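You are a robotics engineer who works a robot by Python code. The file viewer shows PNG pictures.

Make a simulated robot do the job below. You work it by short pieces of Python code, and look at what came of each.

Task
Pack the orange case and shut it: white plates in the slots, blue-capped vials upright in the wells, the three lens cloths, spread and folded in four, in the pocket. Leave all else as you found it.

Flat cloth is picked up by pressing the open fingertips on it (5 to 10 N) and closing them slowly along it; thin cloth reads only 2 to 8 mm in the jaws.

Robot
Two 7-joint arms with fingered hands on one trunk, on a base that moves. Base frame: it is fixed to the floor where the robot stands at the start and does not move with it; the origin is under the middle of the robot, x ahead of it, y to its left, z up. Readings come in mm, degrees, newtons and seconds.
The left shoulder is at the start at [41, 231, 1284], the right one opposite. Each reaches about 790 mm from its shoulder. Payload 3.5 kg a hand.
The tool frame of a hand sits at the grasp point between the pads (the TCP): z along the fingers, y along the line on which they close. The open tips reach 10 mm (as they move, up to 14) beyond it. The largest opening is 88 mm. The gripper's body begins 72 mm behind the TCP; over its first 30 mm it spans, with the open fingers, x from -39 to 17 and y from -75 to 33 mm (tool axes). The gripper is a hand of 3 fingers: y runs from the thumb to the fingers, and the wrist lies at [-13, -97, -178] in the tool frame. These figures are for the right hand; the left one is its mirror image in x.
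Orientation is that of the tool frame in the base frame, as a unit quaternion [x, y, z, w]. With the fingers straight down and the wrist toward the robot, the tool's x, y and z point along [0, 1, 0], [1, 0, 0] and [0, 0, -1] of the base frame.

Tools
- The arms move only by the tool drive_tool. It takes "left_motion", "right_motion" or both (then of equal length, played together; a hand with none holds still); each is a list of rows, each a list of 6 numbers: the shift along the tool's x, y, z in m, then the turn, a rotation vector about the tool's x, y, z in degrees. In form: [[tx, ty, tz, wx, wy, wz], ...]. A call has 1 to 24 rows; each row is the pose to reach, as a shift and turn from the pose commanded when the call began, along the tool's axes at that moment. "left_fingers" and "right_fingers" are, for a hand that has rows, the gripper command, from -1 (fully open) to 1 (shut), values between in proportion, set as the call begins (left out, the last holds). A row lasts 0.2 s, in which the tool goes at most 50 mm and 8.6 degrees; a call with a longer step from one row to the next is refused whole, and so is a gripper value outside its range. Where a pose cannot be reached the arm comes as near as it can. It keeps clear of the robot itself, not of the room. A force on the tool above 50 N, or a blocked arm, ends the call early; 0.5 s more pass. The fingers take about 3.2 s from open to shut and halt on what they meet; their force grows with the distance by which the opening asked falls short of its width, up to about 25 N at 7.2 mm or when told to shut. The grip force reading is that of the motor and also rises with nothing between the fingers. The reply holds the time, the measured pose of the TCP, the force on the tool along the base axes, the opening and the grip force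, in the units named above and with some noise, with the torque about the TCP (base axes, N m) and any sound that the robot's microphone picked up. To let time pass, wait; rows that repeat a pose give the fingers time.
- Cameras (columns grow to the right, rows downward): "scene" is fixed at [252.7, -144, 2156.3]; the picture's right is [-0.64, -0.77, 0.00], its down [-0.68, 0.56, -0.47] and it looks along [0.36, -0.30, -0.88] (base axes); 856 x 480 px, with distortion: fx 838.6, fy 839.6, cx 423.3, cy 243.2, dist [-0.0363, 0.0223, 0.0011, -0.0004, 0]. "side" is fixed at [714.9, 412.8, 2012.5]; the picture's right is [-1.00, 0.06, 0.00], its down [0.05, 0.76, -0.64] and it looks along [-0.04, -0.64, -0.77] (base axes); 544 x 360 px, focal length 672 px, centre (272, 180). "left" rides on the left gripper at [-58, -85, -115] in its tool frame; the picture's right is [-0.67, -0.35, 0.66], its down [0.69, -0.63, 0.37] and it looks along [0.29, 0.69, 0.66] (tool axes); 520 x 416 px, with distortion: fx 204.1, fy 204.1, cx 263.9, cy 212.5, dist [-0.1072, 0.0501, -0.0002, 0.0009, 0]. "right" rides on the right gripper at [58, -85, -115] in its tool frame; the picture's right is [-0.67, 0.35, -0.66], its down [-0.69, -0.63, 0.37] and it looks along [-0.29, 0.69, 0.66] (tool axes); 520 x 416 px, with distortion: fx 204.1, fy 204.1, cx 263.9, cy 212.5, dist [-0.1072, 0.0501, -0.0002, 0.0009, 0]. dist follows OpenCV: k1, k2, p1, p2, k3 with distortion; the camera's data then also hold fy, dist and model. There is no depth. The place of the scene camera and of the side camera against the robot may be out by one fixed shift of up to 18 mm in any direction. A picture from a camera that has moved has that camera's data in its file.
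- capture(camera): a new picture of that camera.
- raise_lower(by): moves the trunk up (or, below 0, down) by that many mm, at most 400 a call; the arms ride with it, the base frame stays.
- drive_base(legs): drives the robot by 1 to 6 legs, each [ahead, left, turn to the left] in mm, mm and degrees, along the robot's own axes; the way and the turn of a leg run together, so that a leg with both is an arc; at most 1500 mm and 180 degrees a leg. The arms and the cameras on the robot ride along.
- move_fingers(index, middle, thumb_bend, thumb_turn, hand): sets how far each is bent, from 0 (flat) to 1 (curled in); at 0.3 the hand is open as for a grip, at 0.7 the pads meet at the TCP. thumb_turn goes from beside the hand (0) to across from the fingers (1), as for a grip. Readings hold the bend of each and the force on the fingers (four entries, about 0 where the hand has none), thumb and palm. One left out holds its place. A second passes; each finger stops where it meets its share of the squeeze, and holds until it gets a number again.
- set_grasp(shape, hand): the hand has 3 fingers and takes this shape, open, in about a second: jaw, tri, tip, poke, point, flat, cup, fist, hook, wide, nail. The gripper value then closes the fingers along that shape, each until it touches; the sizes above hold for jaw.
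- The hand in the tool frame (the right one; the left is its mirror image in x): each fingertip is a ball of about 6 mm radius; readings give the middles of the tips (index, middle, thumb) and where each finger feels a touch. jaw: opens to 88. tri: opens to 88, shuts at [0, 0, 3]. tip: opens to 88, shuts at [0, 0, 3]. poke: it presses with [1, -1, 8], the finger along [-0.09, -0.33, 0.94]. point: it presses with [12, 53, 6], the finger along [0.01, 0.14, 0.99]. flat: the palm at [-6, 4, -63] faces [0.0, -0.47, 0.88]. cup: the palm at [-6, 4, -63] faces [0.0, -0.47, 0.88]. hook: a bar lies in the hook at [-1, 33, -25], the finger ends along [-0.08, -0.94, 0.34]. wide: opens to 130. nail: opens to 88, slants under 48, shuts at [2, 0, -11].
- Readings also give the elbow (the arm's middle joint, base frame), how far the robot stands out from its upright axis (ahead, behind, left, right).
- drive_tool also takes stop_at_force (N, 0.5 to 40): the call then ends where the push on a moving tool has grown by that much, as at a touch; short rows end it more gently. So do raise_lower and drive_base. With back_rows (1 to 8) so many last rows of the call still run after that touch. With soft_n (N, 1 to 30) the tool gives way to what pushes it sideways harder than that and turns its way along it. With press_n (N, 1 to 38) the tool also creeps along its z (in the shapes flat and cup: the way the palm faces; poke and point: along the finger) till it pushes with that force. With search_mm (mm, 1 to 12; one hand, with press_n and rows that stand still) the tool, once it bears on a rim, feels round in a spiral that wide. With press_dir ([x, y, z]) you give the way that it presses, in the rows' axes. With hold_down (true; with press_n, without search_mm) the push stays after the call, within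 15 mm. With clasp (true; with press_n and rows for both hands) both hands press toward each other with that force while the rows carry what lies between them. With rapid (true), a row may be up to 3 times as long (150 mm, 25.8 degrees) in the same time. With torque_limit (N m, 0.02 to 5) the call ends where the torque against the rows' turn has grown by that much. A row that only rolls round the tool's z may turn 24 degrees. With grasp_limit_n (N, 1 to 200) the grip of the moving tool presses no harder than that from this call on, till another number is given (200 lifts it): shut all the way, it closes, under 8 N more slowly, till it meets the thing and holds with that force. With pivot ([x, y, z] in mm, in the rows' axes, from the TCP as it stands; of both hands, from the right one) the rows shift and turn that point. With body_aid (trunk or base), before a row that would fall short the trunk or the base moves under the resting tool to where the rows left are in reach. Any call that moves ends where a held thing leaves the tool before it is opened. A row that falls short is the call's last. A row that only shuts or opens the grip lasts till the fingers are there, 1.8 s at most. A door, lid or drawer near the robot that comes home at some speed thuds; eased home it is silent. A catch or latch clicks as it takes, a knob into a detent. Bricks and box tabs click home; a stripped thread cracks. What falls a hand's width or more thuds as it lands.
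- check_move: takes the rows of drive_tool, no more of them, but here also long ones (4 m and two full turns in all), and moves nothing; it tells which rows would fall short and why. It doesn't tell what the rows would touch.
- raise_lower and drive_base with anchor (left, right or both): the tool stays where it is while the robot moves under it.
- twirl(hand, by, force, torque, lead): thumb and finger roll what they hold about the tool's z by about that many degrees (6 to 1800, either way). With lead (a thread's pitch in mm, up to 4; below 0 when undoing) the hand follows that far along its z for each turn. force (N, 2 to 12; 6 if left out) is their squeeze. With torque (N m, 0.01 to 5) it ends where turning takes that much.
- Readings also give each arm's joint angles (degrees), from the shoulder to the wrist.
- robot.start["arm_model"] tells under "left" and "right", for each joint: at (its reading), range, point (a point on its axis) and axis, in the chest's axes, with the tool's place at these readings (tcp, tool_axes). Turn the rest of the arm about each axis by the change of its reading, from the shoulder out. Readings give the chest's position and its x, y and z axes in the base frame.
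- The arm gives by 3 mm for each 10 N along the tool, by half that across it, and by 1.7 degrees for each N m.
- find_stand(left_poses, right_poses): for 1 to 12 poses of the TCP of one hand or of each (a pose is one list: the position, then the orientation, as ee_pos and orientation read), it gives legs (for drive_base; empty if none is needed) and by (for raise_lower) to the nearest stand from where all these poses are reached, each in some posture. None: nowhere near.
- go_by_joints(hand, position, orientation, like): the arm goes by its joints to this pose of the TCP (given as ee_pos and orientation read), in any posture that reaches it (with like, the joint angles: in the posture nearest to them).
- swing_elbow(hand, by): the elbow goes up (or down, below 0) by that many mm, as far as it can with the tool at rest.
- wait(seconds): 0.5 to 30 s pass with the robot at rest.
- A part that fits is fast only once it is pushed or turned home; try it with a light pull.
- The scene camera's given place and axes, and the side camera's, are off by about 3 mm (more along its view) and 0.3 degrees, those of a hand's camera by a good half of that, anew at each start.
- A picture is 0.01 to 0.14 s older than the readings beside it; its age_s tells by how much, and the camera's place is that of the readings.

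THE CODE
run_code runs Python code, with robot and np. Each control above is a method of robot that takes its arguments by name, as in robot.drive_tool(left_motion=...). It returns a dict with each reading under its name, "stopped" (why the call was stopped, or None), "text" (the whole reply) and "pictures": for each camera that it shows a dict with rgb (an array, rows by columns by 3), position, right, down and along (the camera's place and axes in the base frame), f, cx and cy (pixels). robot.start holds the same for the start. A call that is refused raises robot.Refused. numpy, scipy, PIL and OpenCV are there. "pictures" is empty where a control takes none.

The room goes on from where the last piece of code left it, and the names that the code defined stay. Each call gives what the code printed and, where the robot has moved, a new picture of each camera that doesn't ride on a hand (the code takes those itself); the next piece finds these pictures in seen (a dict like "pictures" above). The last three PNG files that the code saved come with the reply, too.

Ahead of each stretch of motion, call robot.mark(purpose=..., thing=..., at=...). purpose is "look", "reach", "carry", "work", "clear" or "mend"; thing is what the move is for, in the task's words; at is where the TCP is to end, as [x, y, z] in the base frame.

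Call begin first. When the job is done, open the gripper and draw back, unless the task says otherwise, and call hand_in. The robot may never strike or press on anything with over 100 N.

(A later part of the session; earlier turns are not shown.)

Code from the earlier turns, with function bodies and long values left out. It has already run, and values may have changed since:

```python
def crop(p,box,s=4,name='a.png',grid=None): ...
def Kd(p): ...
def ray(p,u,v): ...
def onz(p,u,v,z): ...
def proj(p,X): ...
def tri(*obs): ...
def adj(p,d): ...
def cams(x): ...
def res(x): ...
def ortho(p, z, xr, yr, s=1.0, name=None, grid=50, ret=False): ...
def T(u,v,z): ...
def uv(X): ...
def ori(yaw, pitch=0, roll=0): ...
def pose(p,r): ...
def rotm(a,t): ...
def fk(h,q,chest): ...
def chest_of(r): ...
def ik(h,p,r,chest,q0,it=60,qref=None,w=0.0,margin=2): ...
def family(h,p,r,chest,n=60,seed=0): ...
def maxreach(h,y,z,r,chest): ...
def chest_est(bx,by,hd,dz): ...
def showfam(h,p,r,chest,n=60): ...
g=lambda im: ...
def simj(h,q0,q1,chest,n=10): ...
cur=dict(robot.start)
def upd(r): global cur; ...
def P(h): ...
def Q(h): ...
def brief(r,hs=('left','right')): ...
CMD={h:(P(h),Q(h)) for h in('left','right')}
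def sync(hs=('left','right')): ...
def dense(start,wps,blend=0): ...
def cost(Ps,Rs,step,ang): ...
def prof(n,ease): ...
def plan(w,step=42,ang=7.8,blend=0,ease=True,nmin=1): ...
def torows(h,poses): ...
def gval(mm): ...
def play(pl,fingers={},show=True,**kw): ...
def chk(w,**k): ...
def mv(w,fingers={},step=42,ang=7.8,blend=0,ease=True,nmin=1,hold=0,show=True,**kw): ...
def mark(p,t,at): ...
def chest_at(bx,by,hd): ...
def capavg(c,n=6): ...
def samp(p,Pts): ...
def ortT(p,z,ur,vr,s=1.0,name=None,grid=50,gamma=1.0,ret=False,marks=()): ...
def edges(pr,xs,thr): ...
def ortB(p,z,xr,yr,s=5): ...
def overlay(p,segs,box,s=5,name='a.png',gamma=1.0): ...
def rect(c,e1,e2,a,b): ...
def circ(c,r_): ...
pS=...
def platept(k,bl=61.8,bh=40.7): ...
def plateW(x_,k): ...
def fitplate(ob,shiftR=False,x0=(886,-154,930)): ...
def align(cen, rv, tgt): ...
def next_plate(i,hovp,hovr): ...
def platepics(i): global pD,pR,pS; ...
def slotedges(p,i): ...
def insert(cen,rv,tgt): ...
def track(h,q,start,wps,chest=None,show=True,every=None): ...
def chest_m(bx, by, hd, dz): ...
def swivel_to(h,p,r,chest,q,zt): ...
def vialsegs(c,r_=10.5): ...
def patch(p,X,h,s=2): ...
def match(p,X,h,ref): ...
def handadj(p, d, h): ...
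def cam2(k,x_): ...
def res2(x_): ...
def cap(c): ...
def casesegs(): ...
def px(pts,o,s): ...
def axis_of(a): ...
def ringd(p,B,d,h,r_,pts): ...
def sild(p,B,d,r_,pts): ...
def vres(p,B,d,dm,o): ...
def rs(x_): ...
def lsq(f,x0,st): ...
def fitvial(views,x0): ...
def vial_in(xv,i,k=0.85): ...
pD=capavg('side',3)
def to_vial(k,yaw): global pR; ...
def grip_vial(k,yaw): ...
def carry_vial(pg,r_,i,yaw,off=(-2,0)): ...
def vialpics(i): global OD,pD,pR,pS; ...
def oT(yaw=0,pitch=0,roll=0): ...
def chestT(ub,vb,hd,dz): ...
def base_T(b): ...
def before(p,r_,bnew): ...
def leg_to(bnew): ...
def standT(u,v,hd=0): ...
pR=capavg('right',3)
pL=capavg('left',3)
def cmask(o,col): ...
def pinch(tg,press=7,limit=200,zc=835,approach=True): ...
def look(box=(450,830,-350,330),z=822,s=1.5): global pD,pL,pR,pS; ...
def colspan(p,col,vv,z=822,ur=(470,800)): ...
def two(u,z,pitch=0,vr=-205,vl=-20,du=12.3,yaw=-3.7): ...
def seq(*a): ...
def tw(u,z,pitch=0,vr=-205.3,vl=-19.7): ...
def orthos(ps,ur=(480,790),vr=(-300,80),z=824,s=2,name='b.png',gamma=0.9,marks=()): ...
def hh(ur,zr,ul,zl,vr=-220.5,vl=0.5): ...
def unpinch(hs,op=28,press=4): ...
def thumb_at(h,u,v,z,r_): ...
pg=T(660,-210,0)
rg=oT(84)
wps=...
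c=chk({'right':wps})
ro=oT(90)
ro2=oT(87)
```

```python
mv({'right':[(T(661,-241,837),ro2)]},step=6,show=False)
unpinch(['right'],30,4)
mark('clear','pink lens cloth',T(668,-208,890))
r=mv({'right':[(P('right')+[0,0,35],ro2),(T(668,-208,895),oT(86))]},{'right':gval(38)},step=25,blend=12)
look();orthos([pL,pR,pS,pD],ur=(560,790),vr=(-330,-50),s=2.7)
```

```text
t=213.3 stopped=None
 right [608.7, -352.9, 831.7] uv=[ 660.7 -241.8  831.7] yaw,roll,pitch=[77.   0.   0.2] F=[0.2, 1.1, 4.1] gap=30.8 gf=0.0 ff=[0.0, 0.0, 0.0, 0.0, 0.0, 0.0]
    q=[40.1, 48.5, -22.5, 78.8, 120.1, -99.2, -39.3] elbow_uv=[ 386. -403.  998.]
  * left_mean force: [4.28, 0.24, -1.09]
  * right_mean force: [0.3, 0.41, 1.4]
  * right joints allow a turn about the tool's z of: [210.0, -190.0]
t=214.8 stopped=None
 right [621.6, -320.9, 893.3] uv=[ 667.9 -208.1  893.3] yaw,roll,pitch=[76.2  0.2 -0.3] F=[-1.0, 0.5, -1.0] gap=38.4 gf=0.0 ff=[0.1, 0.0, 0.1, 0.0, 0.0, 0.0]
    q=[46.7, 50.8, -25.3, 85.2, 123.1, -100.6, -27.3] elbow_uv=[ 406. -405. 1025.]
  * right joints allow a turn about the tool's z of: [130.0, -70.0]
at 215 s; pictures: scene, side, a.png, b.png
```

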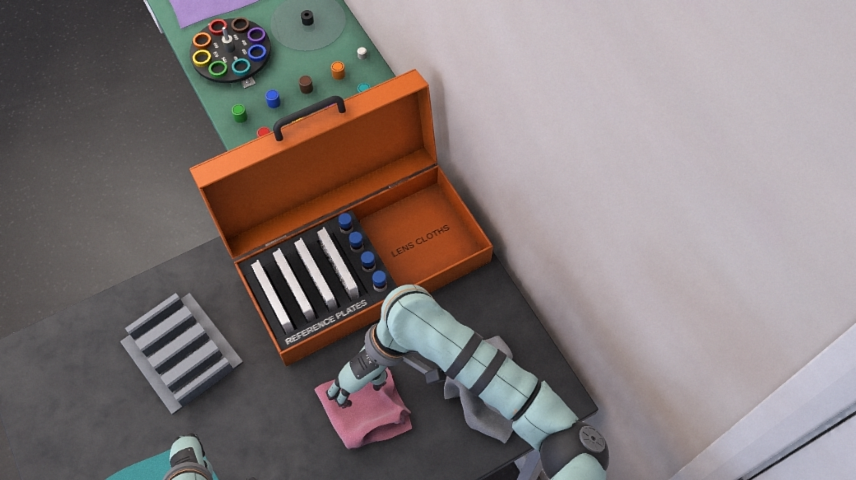

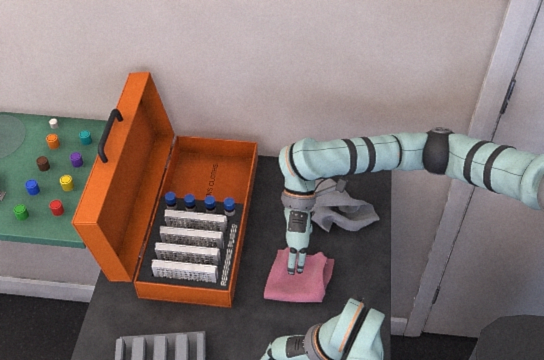

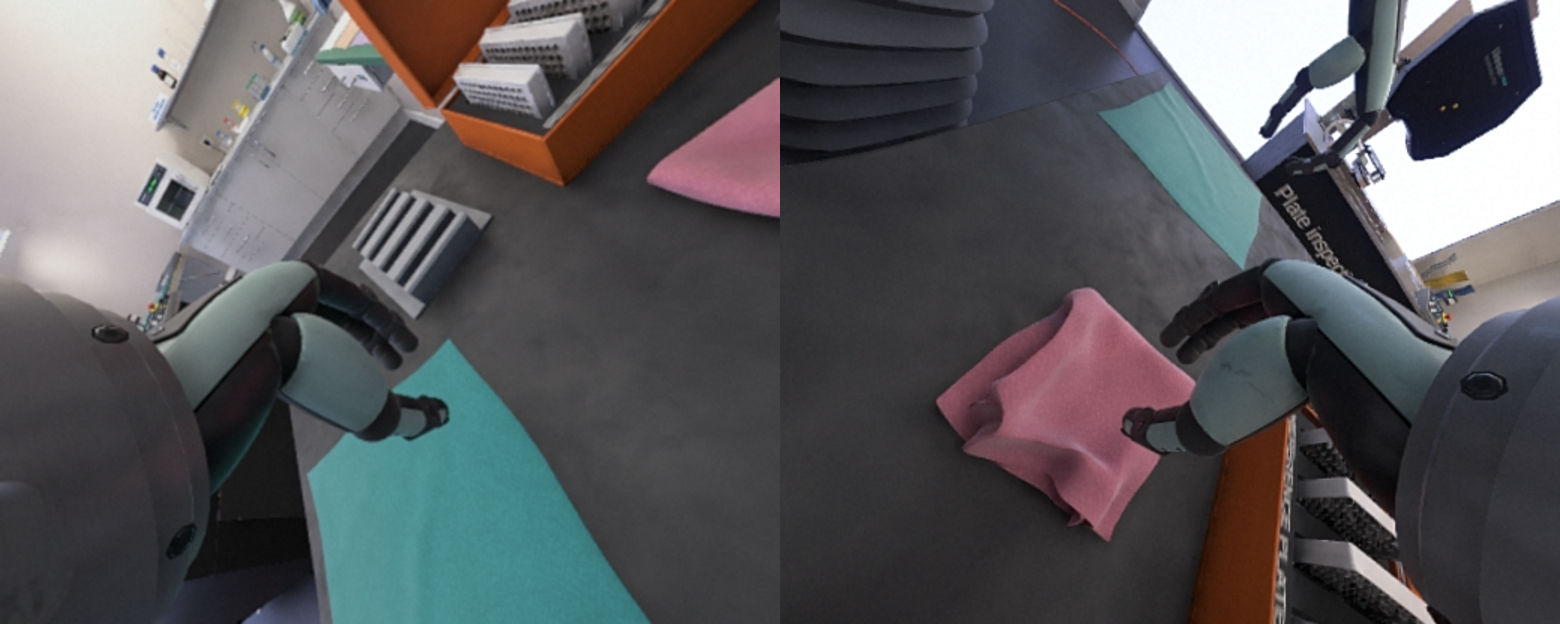

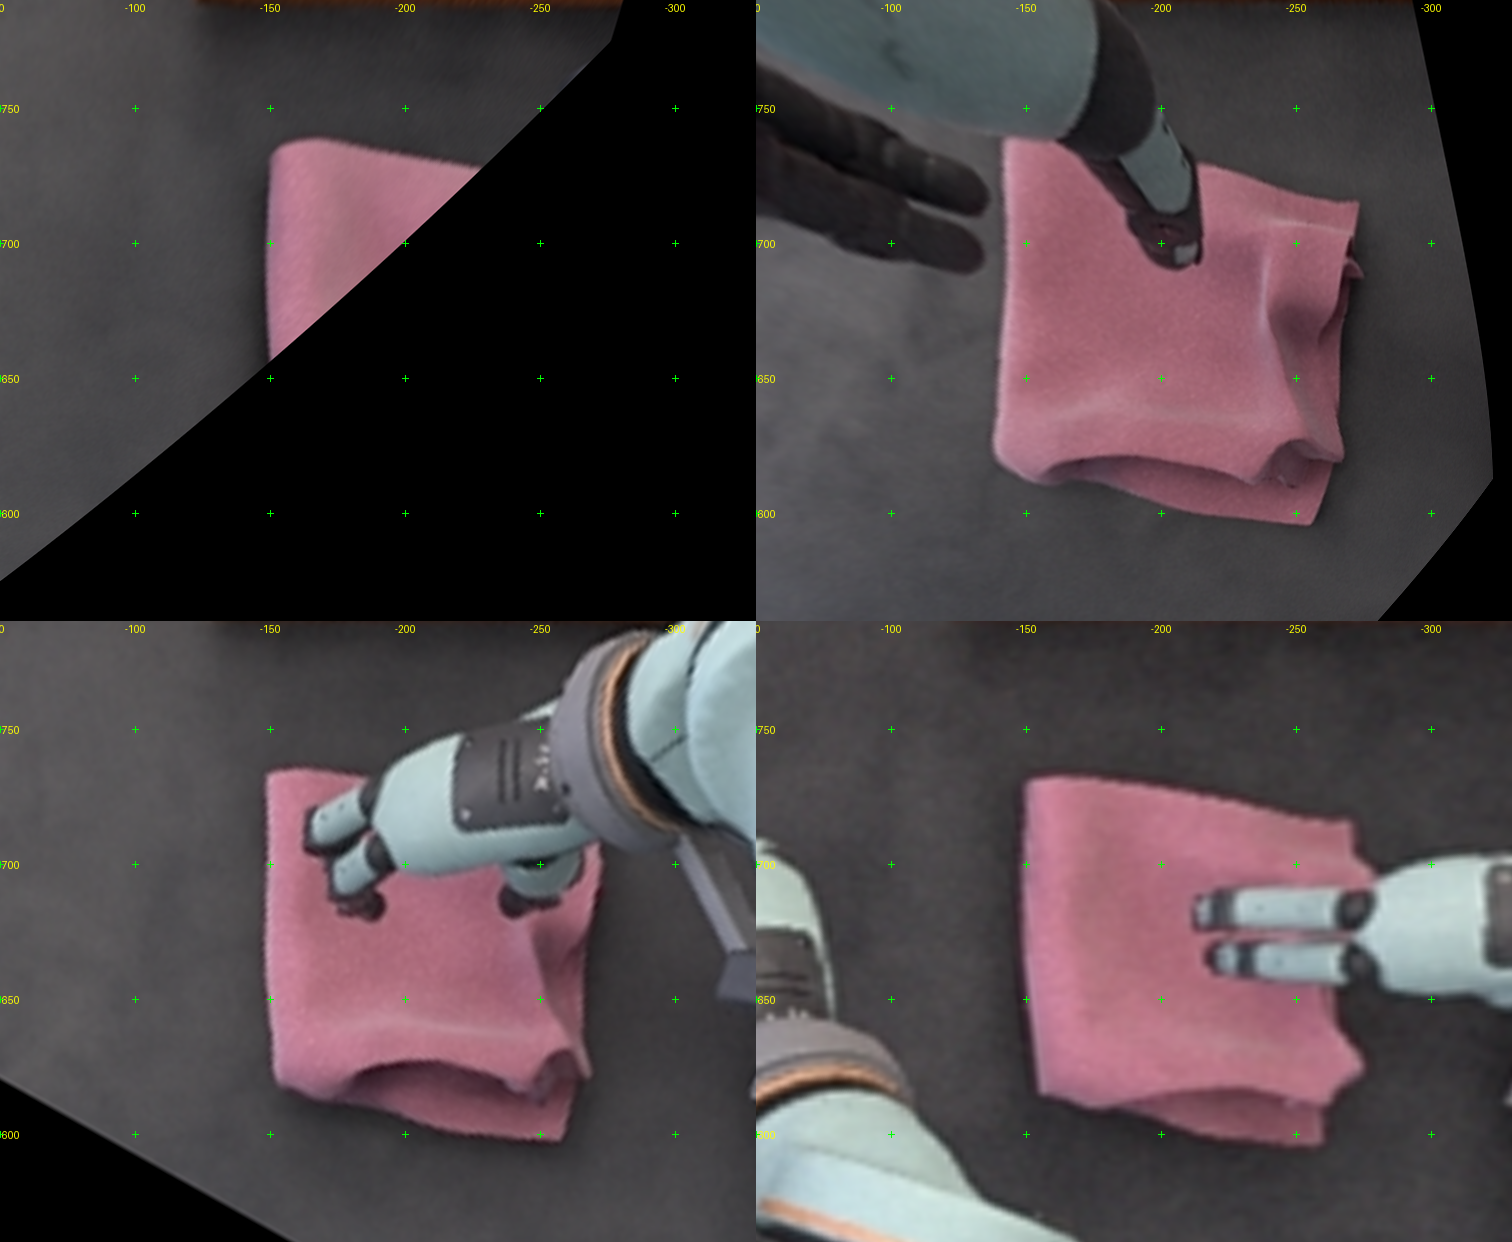

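```python
sync(['right'])
mark('reach','pink lens cloth',T(667,-208,833))
r=mv({'right':[(T(667,-208,839),oT(86))]},step=22,hold=1,show=False)
r=pinch({'right':0},press=8,approach=False)
mark('carry','pink lens cloth',T(667,-208,900))
r=mv({'right':[(T(667,-208,905),oT(86))]},step=16)
look();crop(pD,(240,200,360,320),8,'b.png',20)
```

```text
t=217.4 stopped=None
 right [621.2, -319.6, 831.8] uv=[ 667.3 -206.9  831.8] yaw,roll,pitch=[75.6 -0.4  0.2] F=[-2.0, 1.5, 8.1] gap=38.4 gf=0.0 ff=[0.0, 0.0, 0.0, 0.0, 0.0, 0.1]
    q=[41.9, 45.9, -25.0, 80.5, 116.0, -95.4, -35.7] elbow_uv=[ 396. -391.  994.]
  * left_mean force: [2.67, 0.05, -0.68]
  * right_mean force: [-0.67, 0.64, 3.16]
  * right joints allow a turn about the tool's z of: [200.0, -200.0]
{'right': [[5.2, 25.6, 2.5], [-9.2, 24.8, 2.8], [-0.4, -26.3, 3.3]]}
t=221.1 stopped=None
 right [621.0, -319.7, 831.8] uv=[ 667.1 -207.   831.8] yaw,roll,pitch=[75.6 -0.4  0.2] F=[-0.4, 0.3, 7.9] gap=0.0 gf=24.4 ff=[0.0, 0.0, 0.0, 0.0, 0.1, 0.0]
    q=[41.8, 46.0, -25.0, 80.6, 115.9, -95.4, -35.7] elbow_uv=[ 395. -391.  994.]
  * left_mean force: [3.36, -0.33, -0.87]
  * right_mean force: [-0.22, 0.4, 7.9]
  * right joints allow a turn about the tool's z of: [200.0, -200.0]
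{'right': [[4.9, -0.3, 3.8], [-10.1, 1.2, 3.8], [-2.2, -13.5, 2.4]]}
t=222.6 stopped=None
 right [621.4, -322.1, 900.8] uv=[ 667.9 -209.3  900.8] yaw,roll,pitch=[76.1  0.3 -0.2] F=[-2.4, 1.6, -2.0] gap=0.0 gf=25.4 ff=[0.1, 0.0, 0.0, 0.1, 0.1, 0.1]
    q=[47.4, 51.9, -25.8, 85.4, 124.4, -100.4, -26.9] elbow_uv=[ 407. -408. 1031.]
  * right joints allow a turn about the tool's z of: [140.0, -70.0]
at 223 s; pictures: scene, side, a.png, b.png
```

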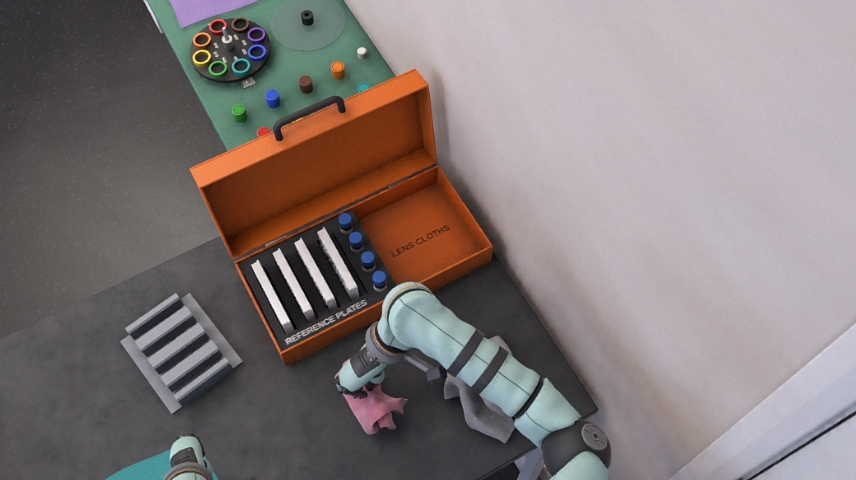

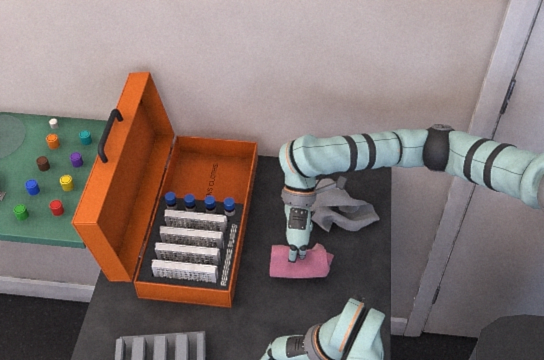

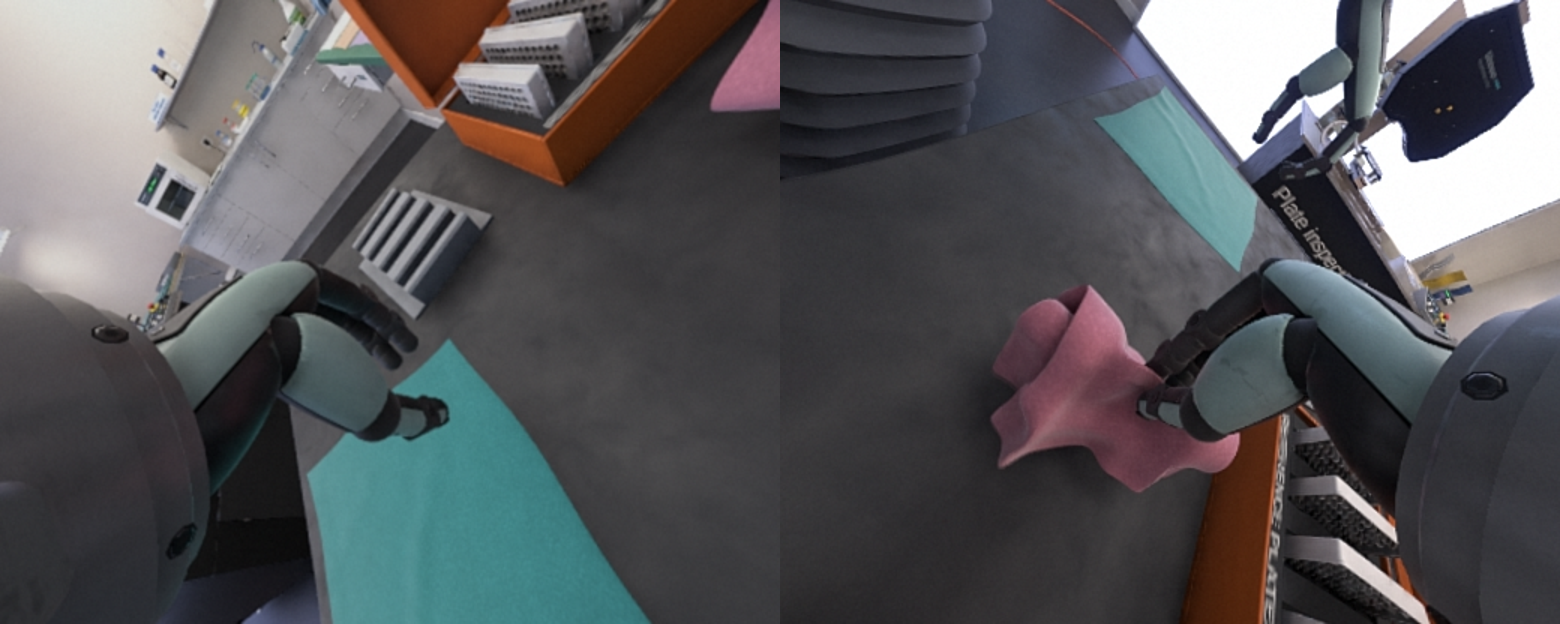

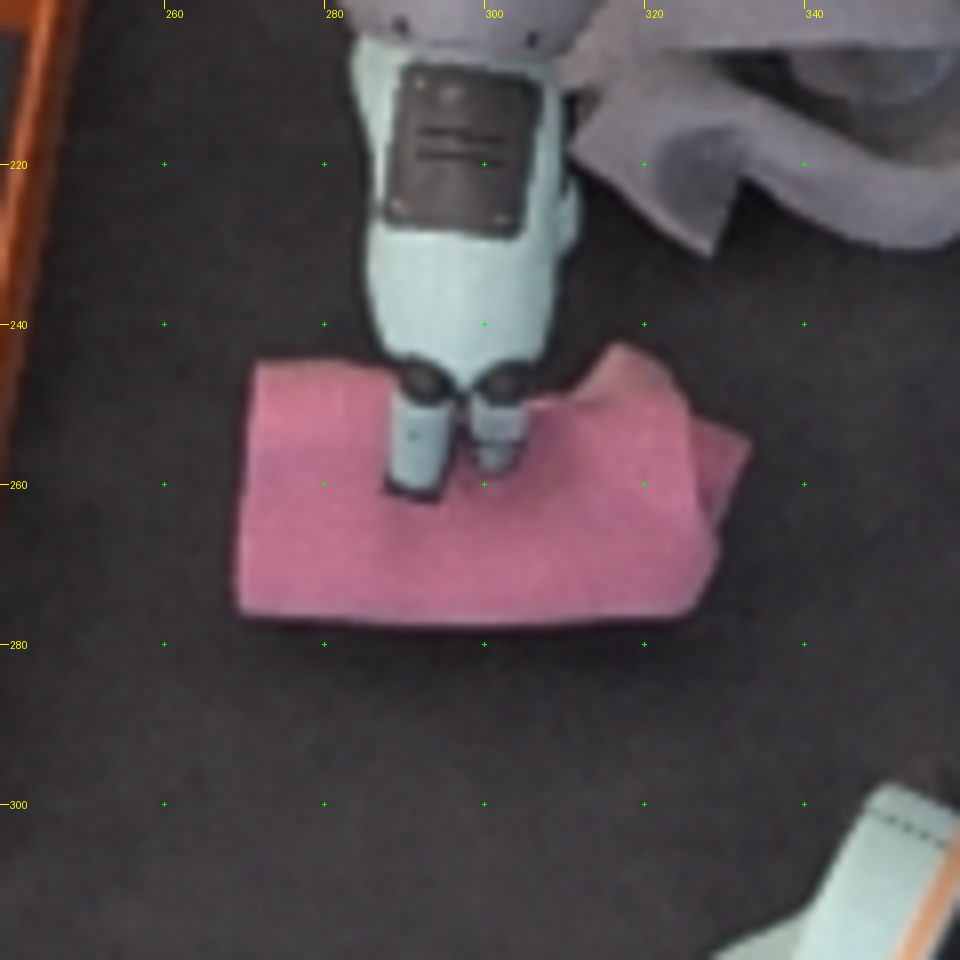

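```python
PK=T(886,-432,0)
mark('carry','pink lens cloth',PK+[0,0,950])
r=mv({'right':[(T(667,-208,945),oT(86)),(T(680,-240,990),oT(60))]},step=35,blend=15,show=False)
r=upd(robot.drive_base(legs=[[88,0,0]]));print(r['stopped'],uv([*r['robot x, y, heading'][:2],0]),r['robot x, y, heading']);sync()
wps=[(T(850,-400,985),oT(5)),(PK+[0,0,950],oT(-4)),(PK+[0,0,838],oT(-4))]
track('right',cur['right_joint angles'],CMD['right'],wps);c=chk({'right':wps});print(c)
if 'every row' in c and not r['stopped']:
    r=mv({'right':wps[:2]},step=32,blend=20,hold=1)
    look();crop(pD,(160,90,290,220),7,'b.png',20)
```

```text
None [239.7  31.9   0. ] [241.6, -10.2, -10.3]
[ 850. -400.  985.] q [ 52.  68. -25.  77.  92. -79.  30.] err 0.3 el [ 476. -454. 1103.] wr [ 755. -421. 1163.]
[ 886. -432.  950.] q [ 56.  61. -28.  62.  83. -74.  29.] err 0.0 el [ 504. -429. 1091.] wr [ 788. -438. 1128.]
[ 886. -432.  838.] q [ 50.  53. -29.  53.  76. -59.  20.] err 0.0 el [ 504. -408. 1044.] wr [ 788. -438. 1016.]
min elbow v -457.7
every row is in reach
t=229.4 stopped=None
 right [797.8, -578.9, 949.9] uv=[ 886.2 -431.6  949.9] yaw,roll,pitch=[-13.9   0.2  -0.1] F=[-0.6, 0.9, -0.2] gap=0.0 gf=25.1 ff=[0.0, 0.1, 0.1, 0.0, 0.1, 0.0]
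    q=[56.3, 61.9, -28.5, 62.9, 83.8, -74.2, 29.8] elbow_uv=[ 500. -431. 1094.]
  * right joints allow a turn about the tool's z of: [90.0, -40.0]
at 230 s; pictures: scene, side, a.png, b.png
```

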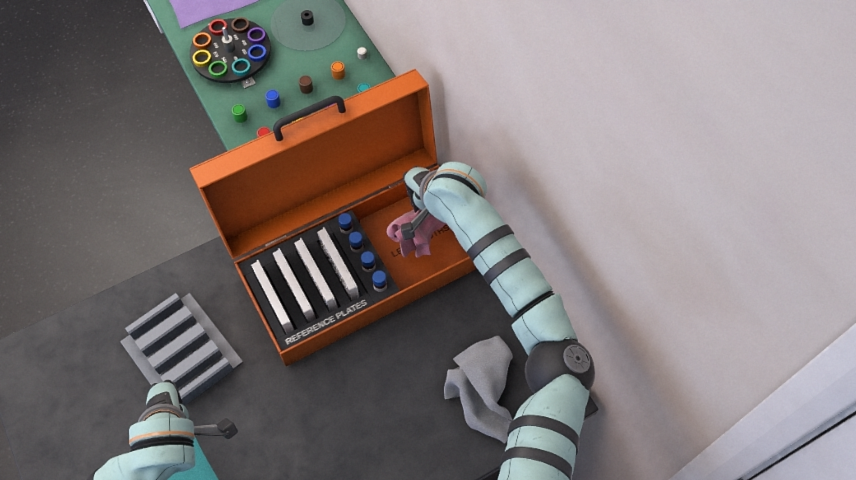

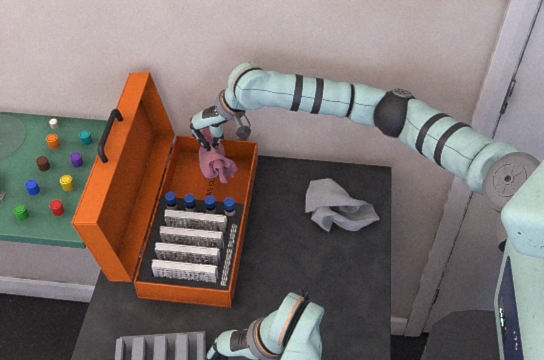

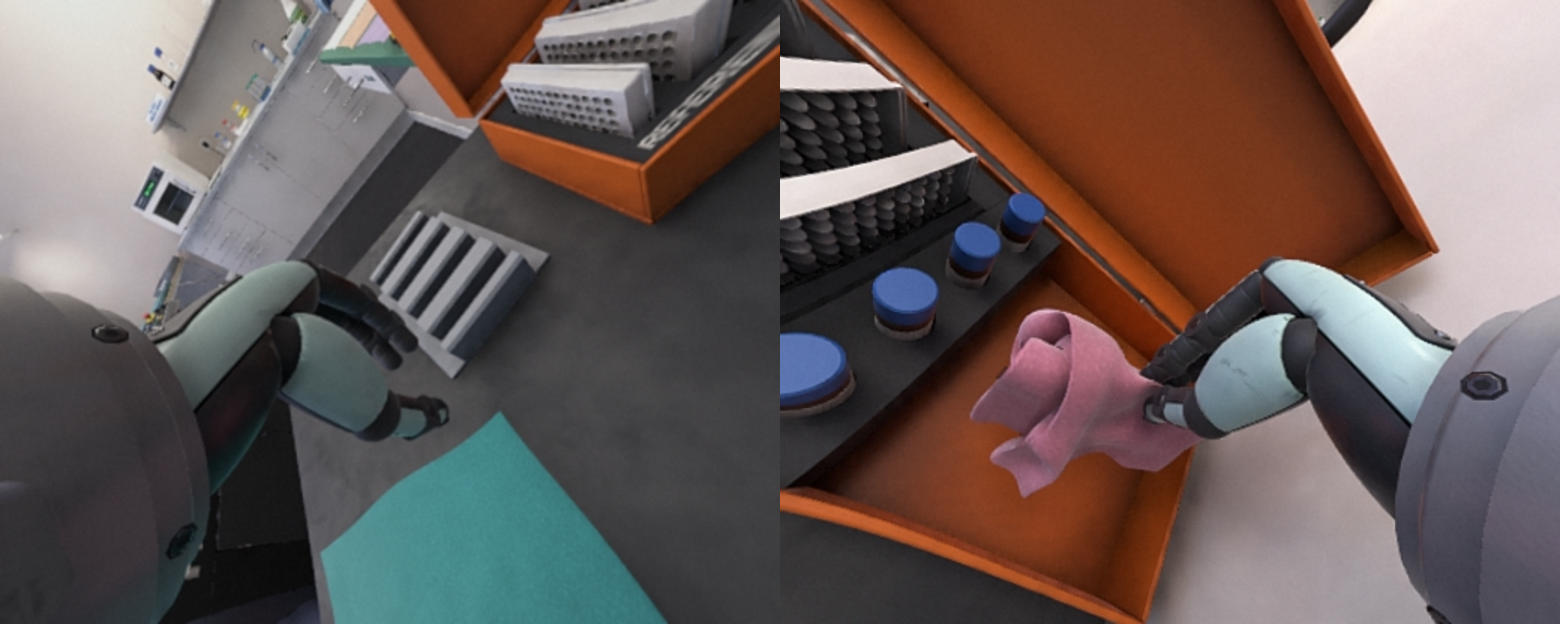

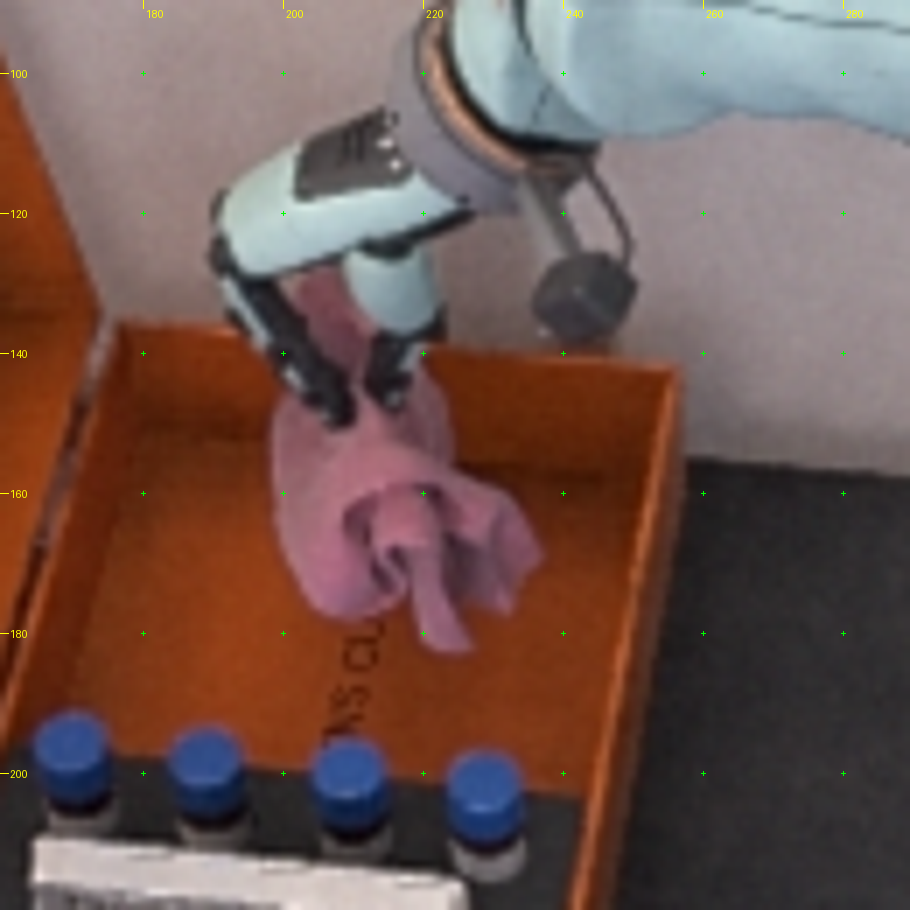

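```python
rp=oT(-4)
r=mv({'right':[(T(900,-432,895),rp),(T(903,-432,880),rp),(T(893,-432,868),rp),(T(878,-432,860),rp)]},step=14,blend=5,hold=1)
look();crop(capavg('side',4),(170,130,260,210),11,'b.png',20);crop(g(pR['rgb']),(130,160,330,360),5,'c.png',20)
```

```text
t=233.4 stopped=None
 right [790.0, -578.0, 860.1] uv=[ 878.4 -432.   860.1] yaw,roll,pitch=[-13.9   0.2  -0. ] F=[1.0, 0.4, -1.4] gap=0.0 gf=24.9 ff=[0.0, 0.1, 0.1, 0.0, 0.1, 0.0]
    q=[49.0, 57.3, -29.2, 60.0, 77.1, -62.3, 25.0] elbow_uv=[ 490. -423. 1053.]
  * right joints allow a turn about the tool's z of: [90.0, -40.0]
at 233 s; pictures: scene, side, a.png, b.png, c.png
```

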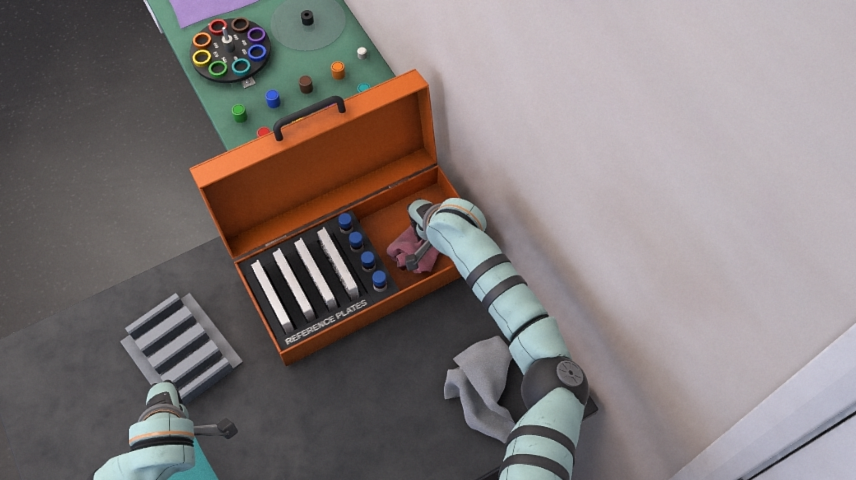

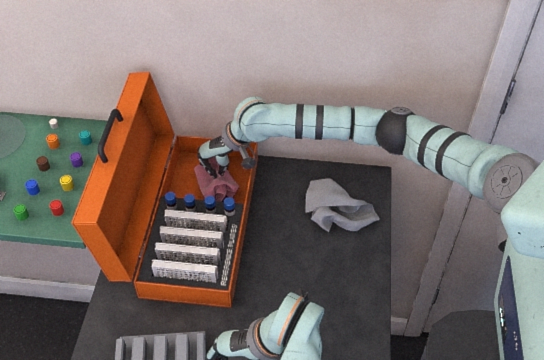

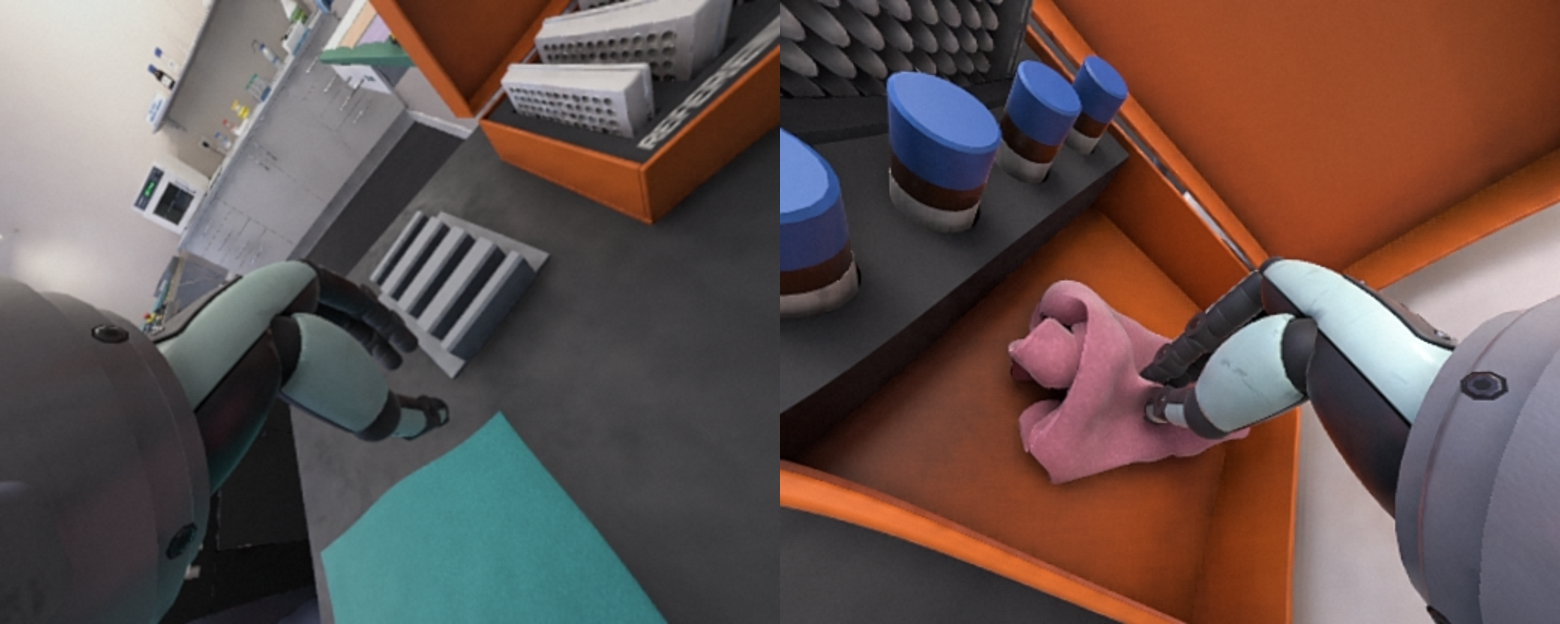

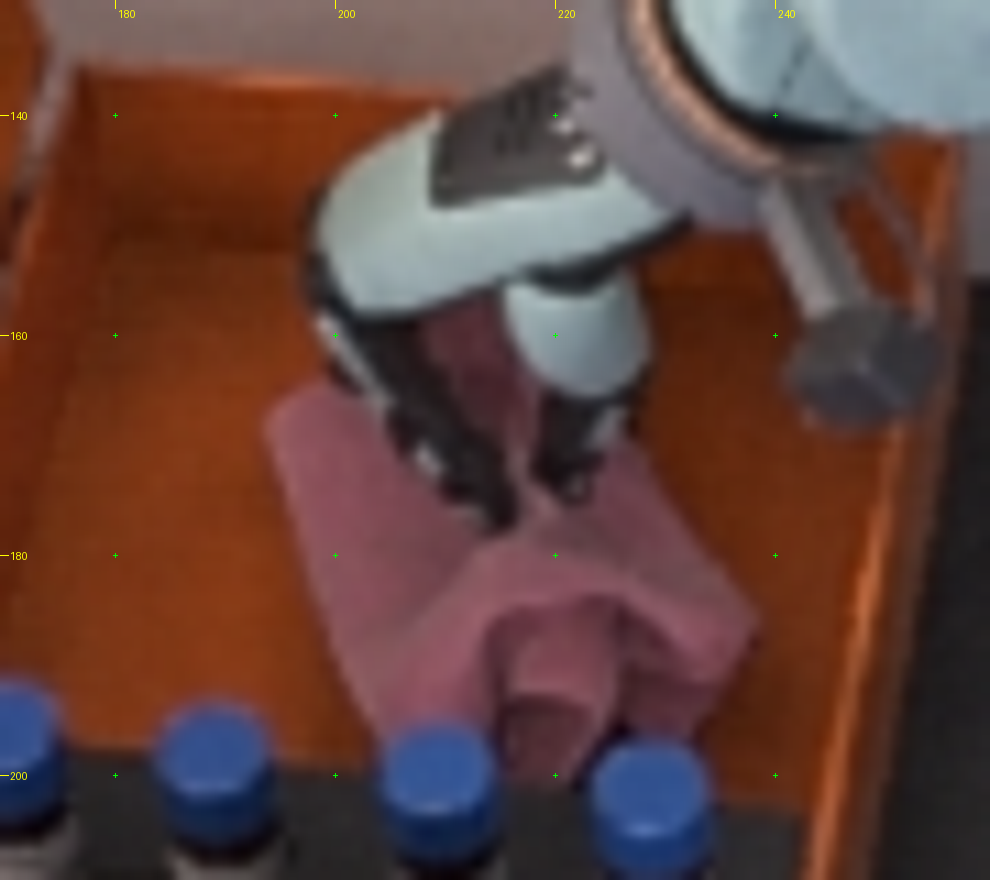

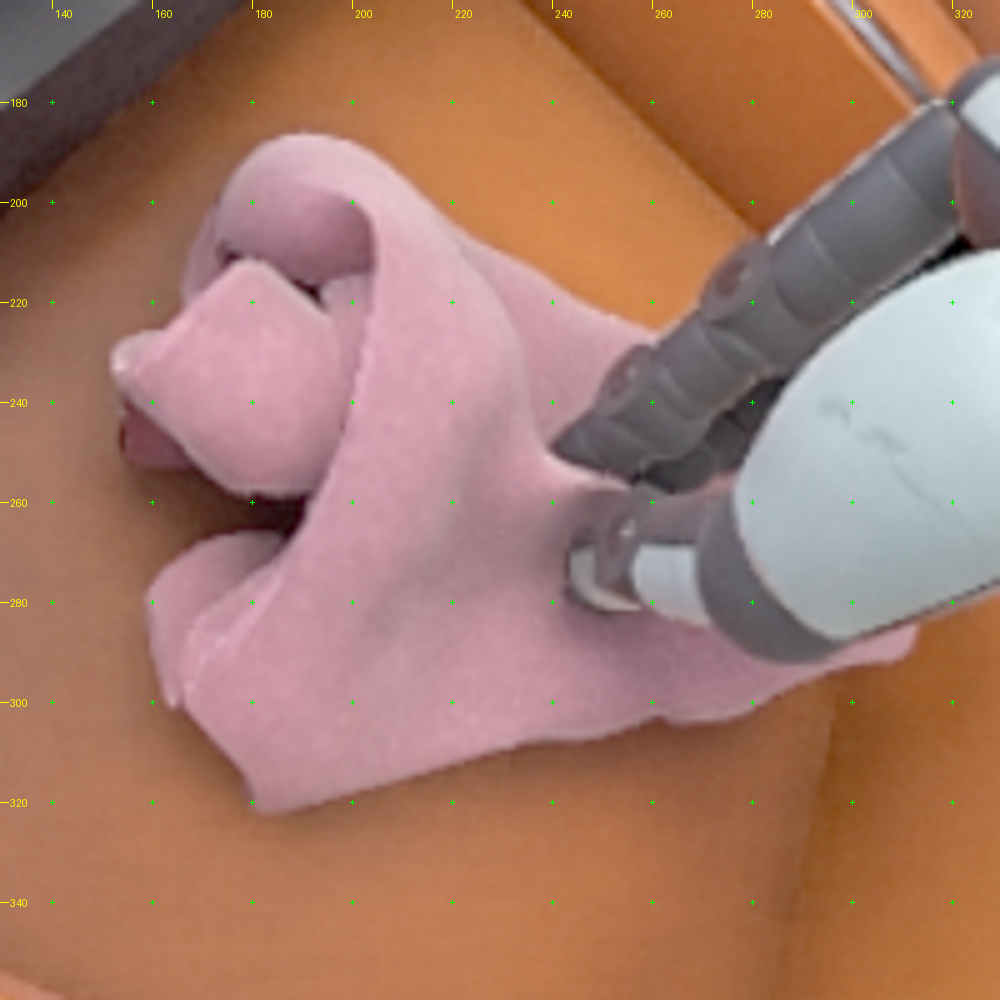

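```python
r=mv({'right':[(T(890,-432,858),rp),(T(908,-432,852),rp)]},step=8,blend=3,hold=1)
look();crop(capavg('side',4),(170,130,260,210),11,'b.png',20);crop(g(pR['rgb']),(130,160,330,360),5,'c.png',20)
```

```text
t=234.8 stopped=None
 right [819.4, -583.2, 852.2] uv=[ 908.2 -432.1  852.2] yaw,roll,pitch=[-13.9   0.2  -0.1] F=[-2.5, 2.0, 0.3] gap=0.0 gf=25.0 ff=[0.0, 0.0, 0.0, 0.0, 0.0, 0.1]
    q=[56.3, 50.8, -29.8, 44.7, 77.2, -59.8, 15.6] elbow_uv=[ 525. -392. 1057.]
  * right joints allow a turn about the tool's z of: [70.0, -20.0]
at 235 s; pictures: scene, side, a.png, b.png, c.png
```

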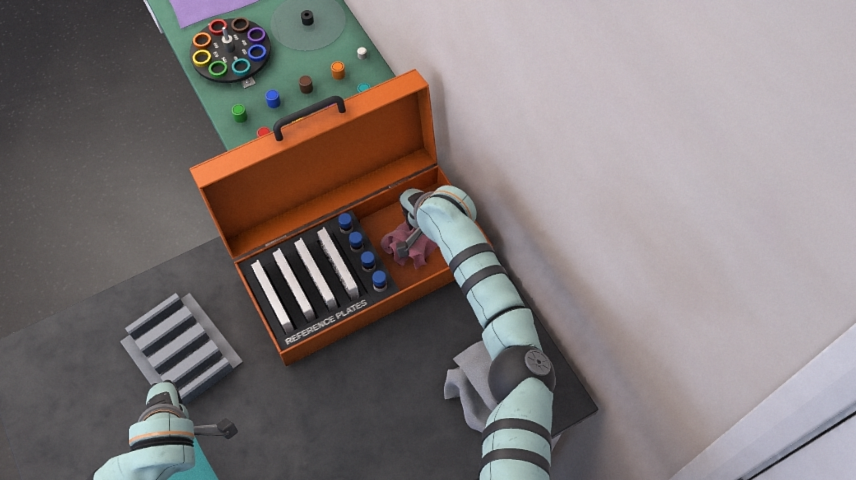

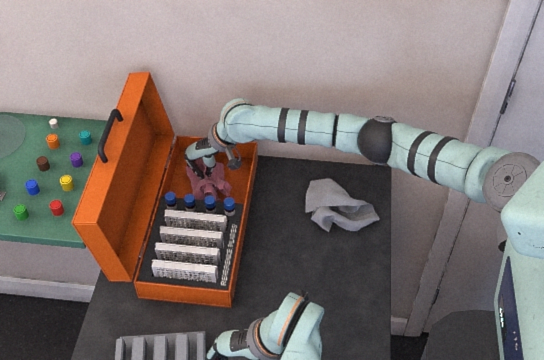

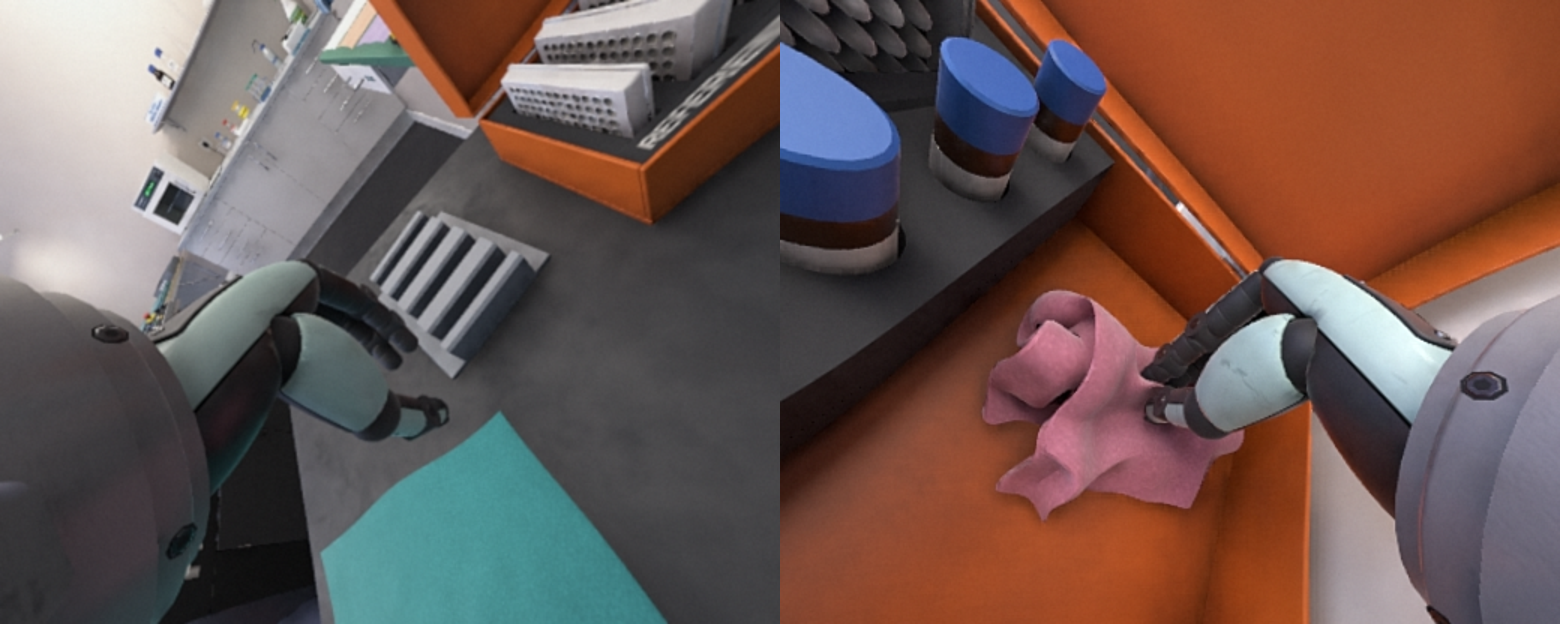

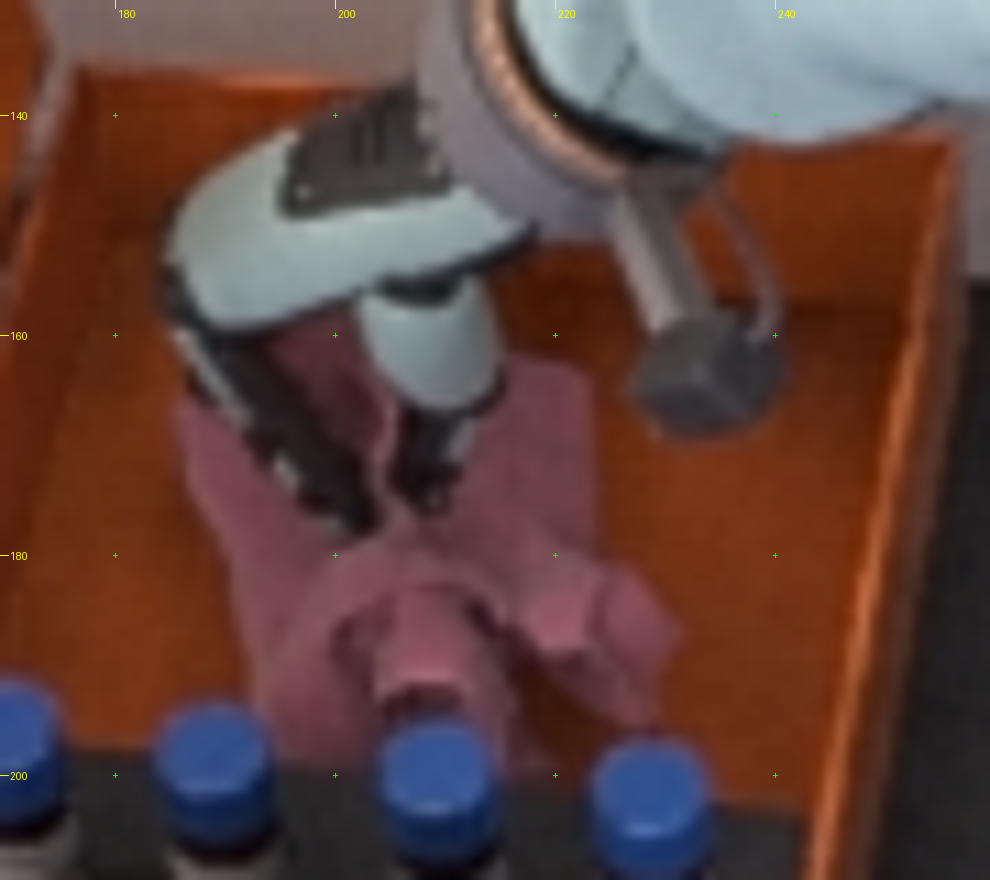

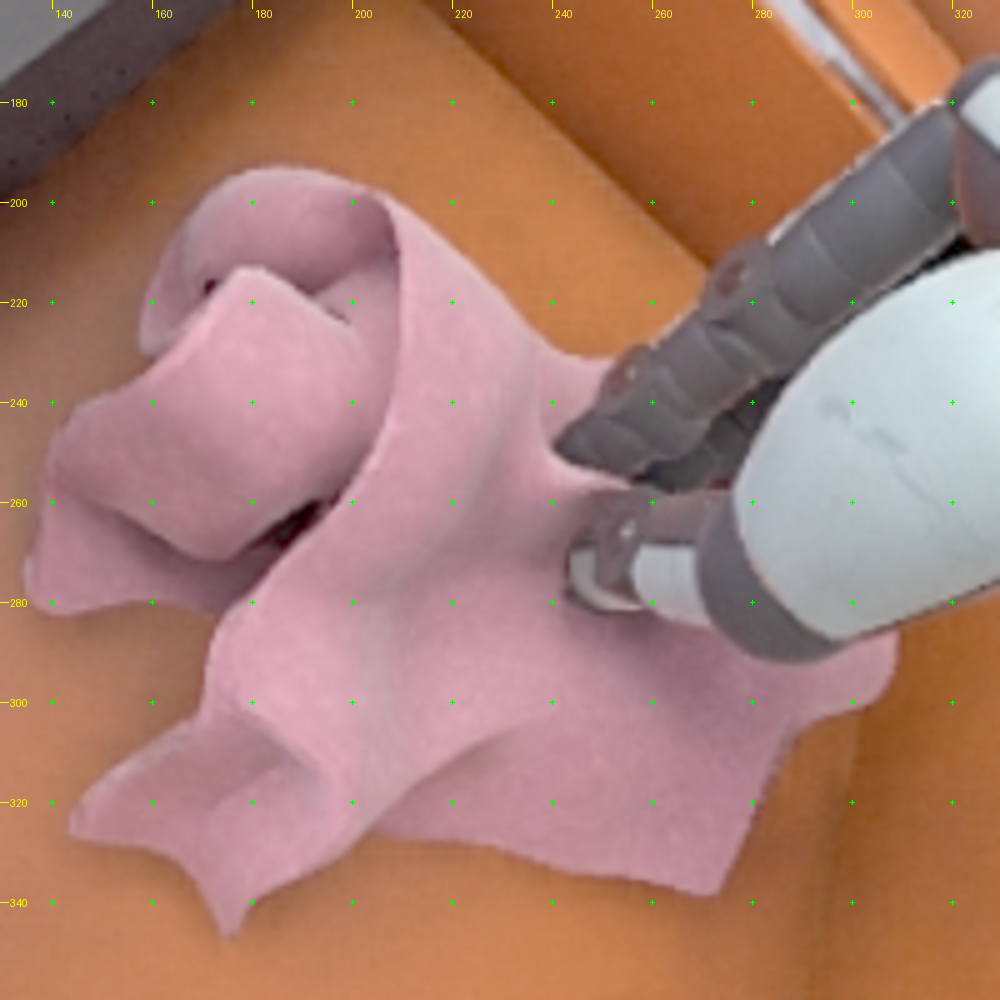

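```python
look()
print(uv(P('right')),uv(P('left')))
```

```text
[ 908.2 -432.1  852.2] [752.8  46.6 946.8]
at 235 s; pictures: a.png
```

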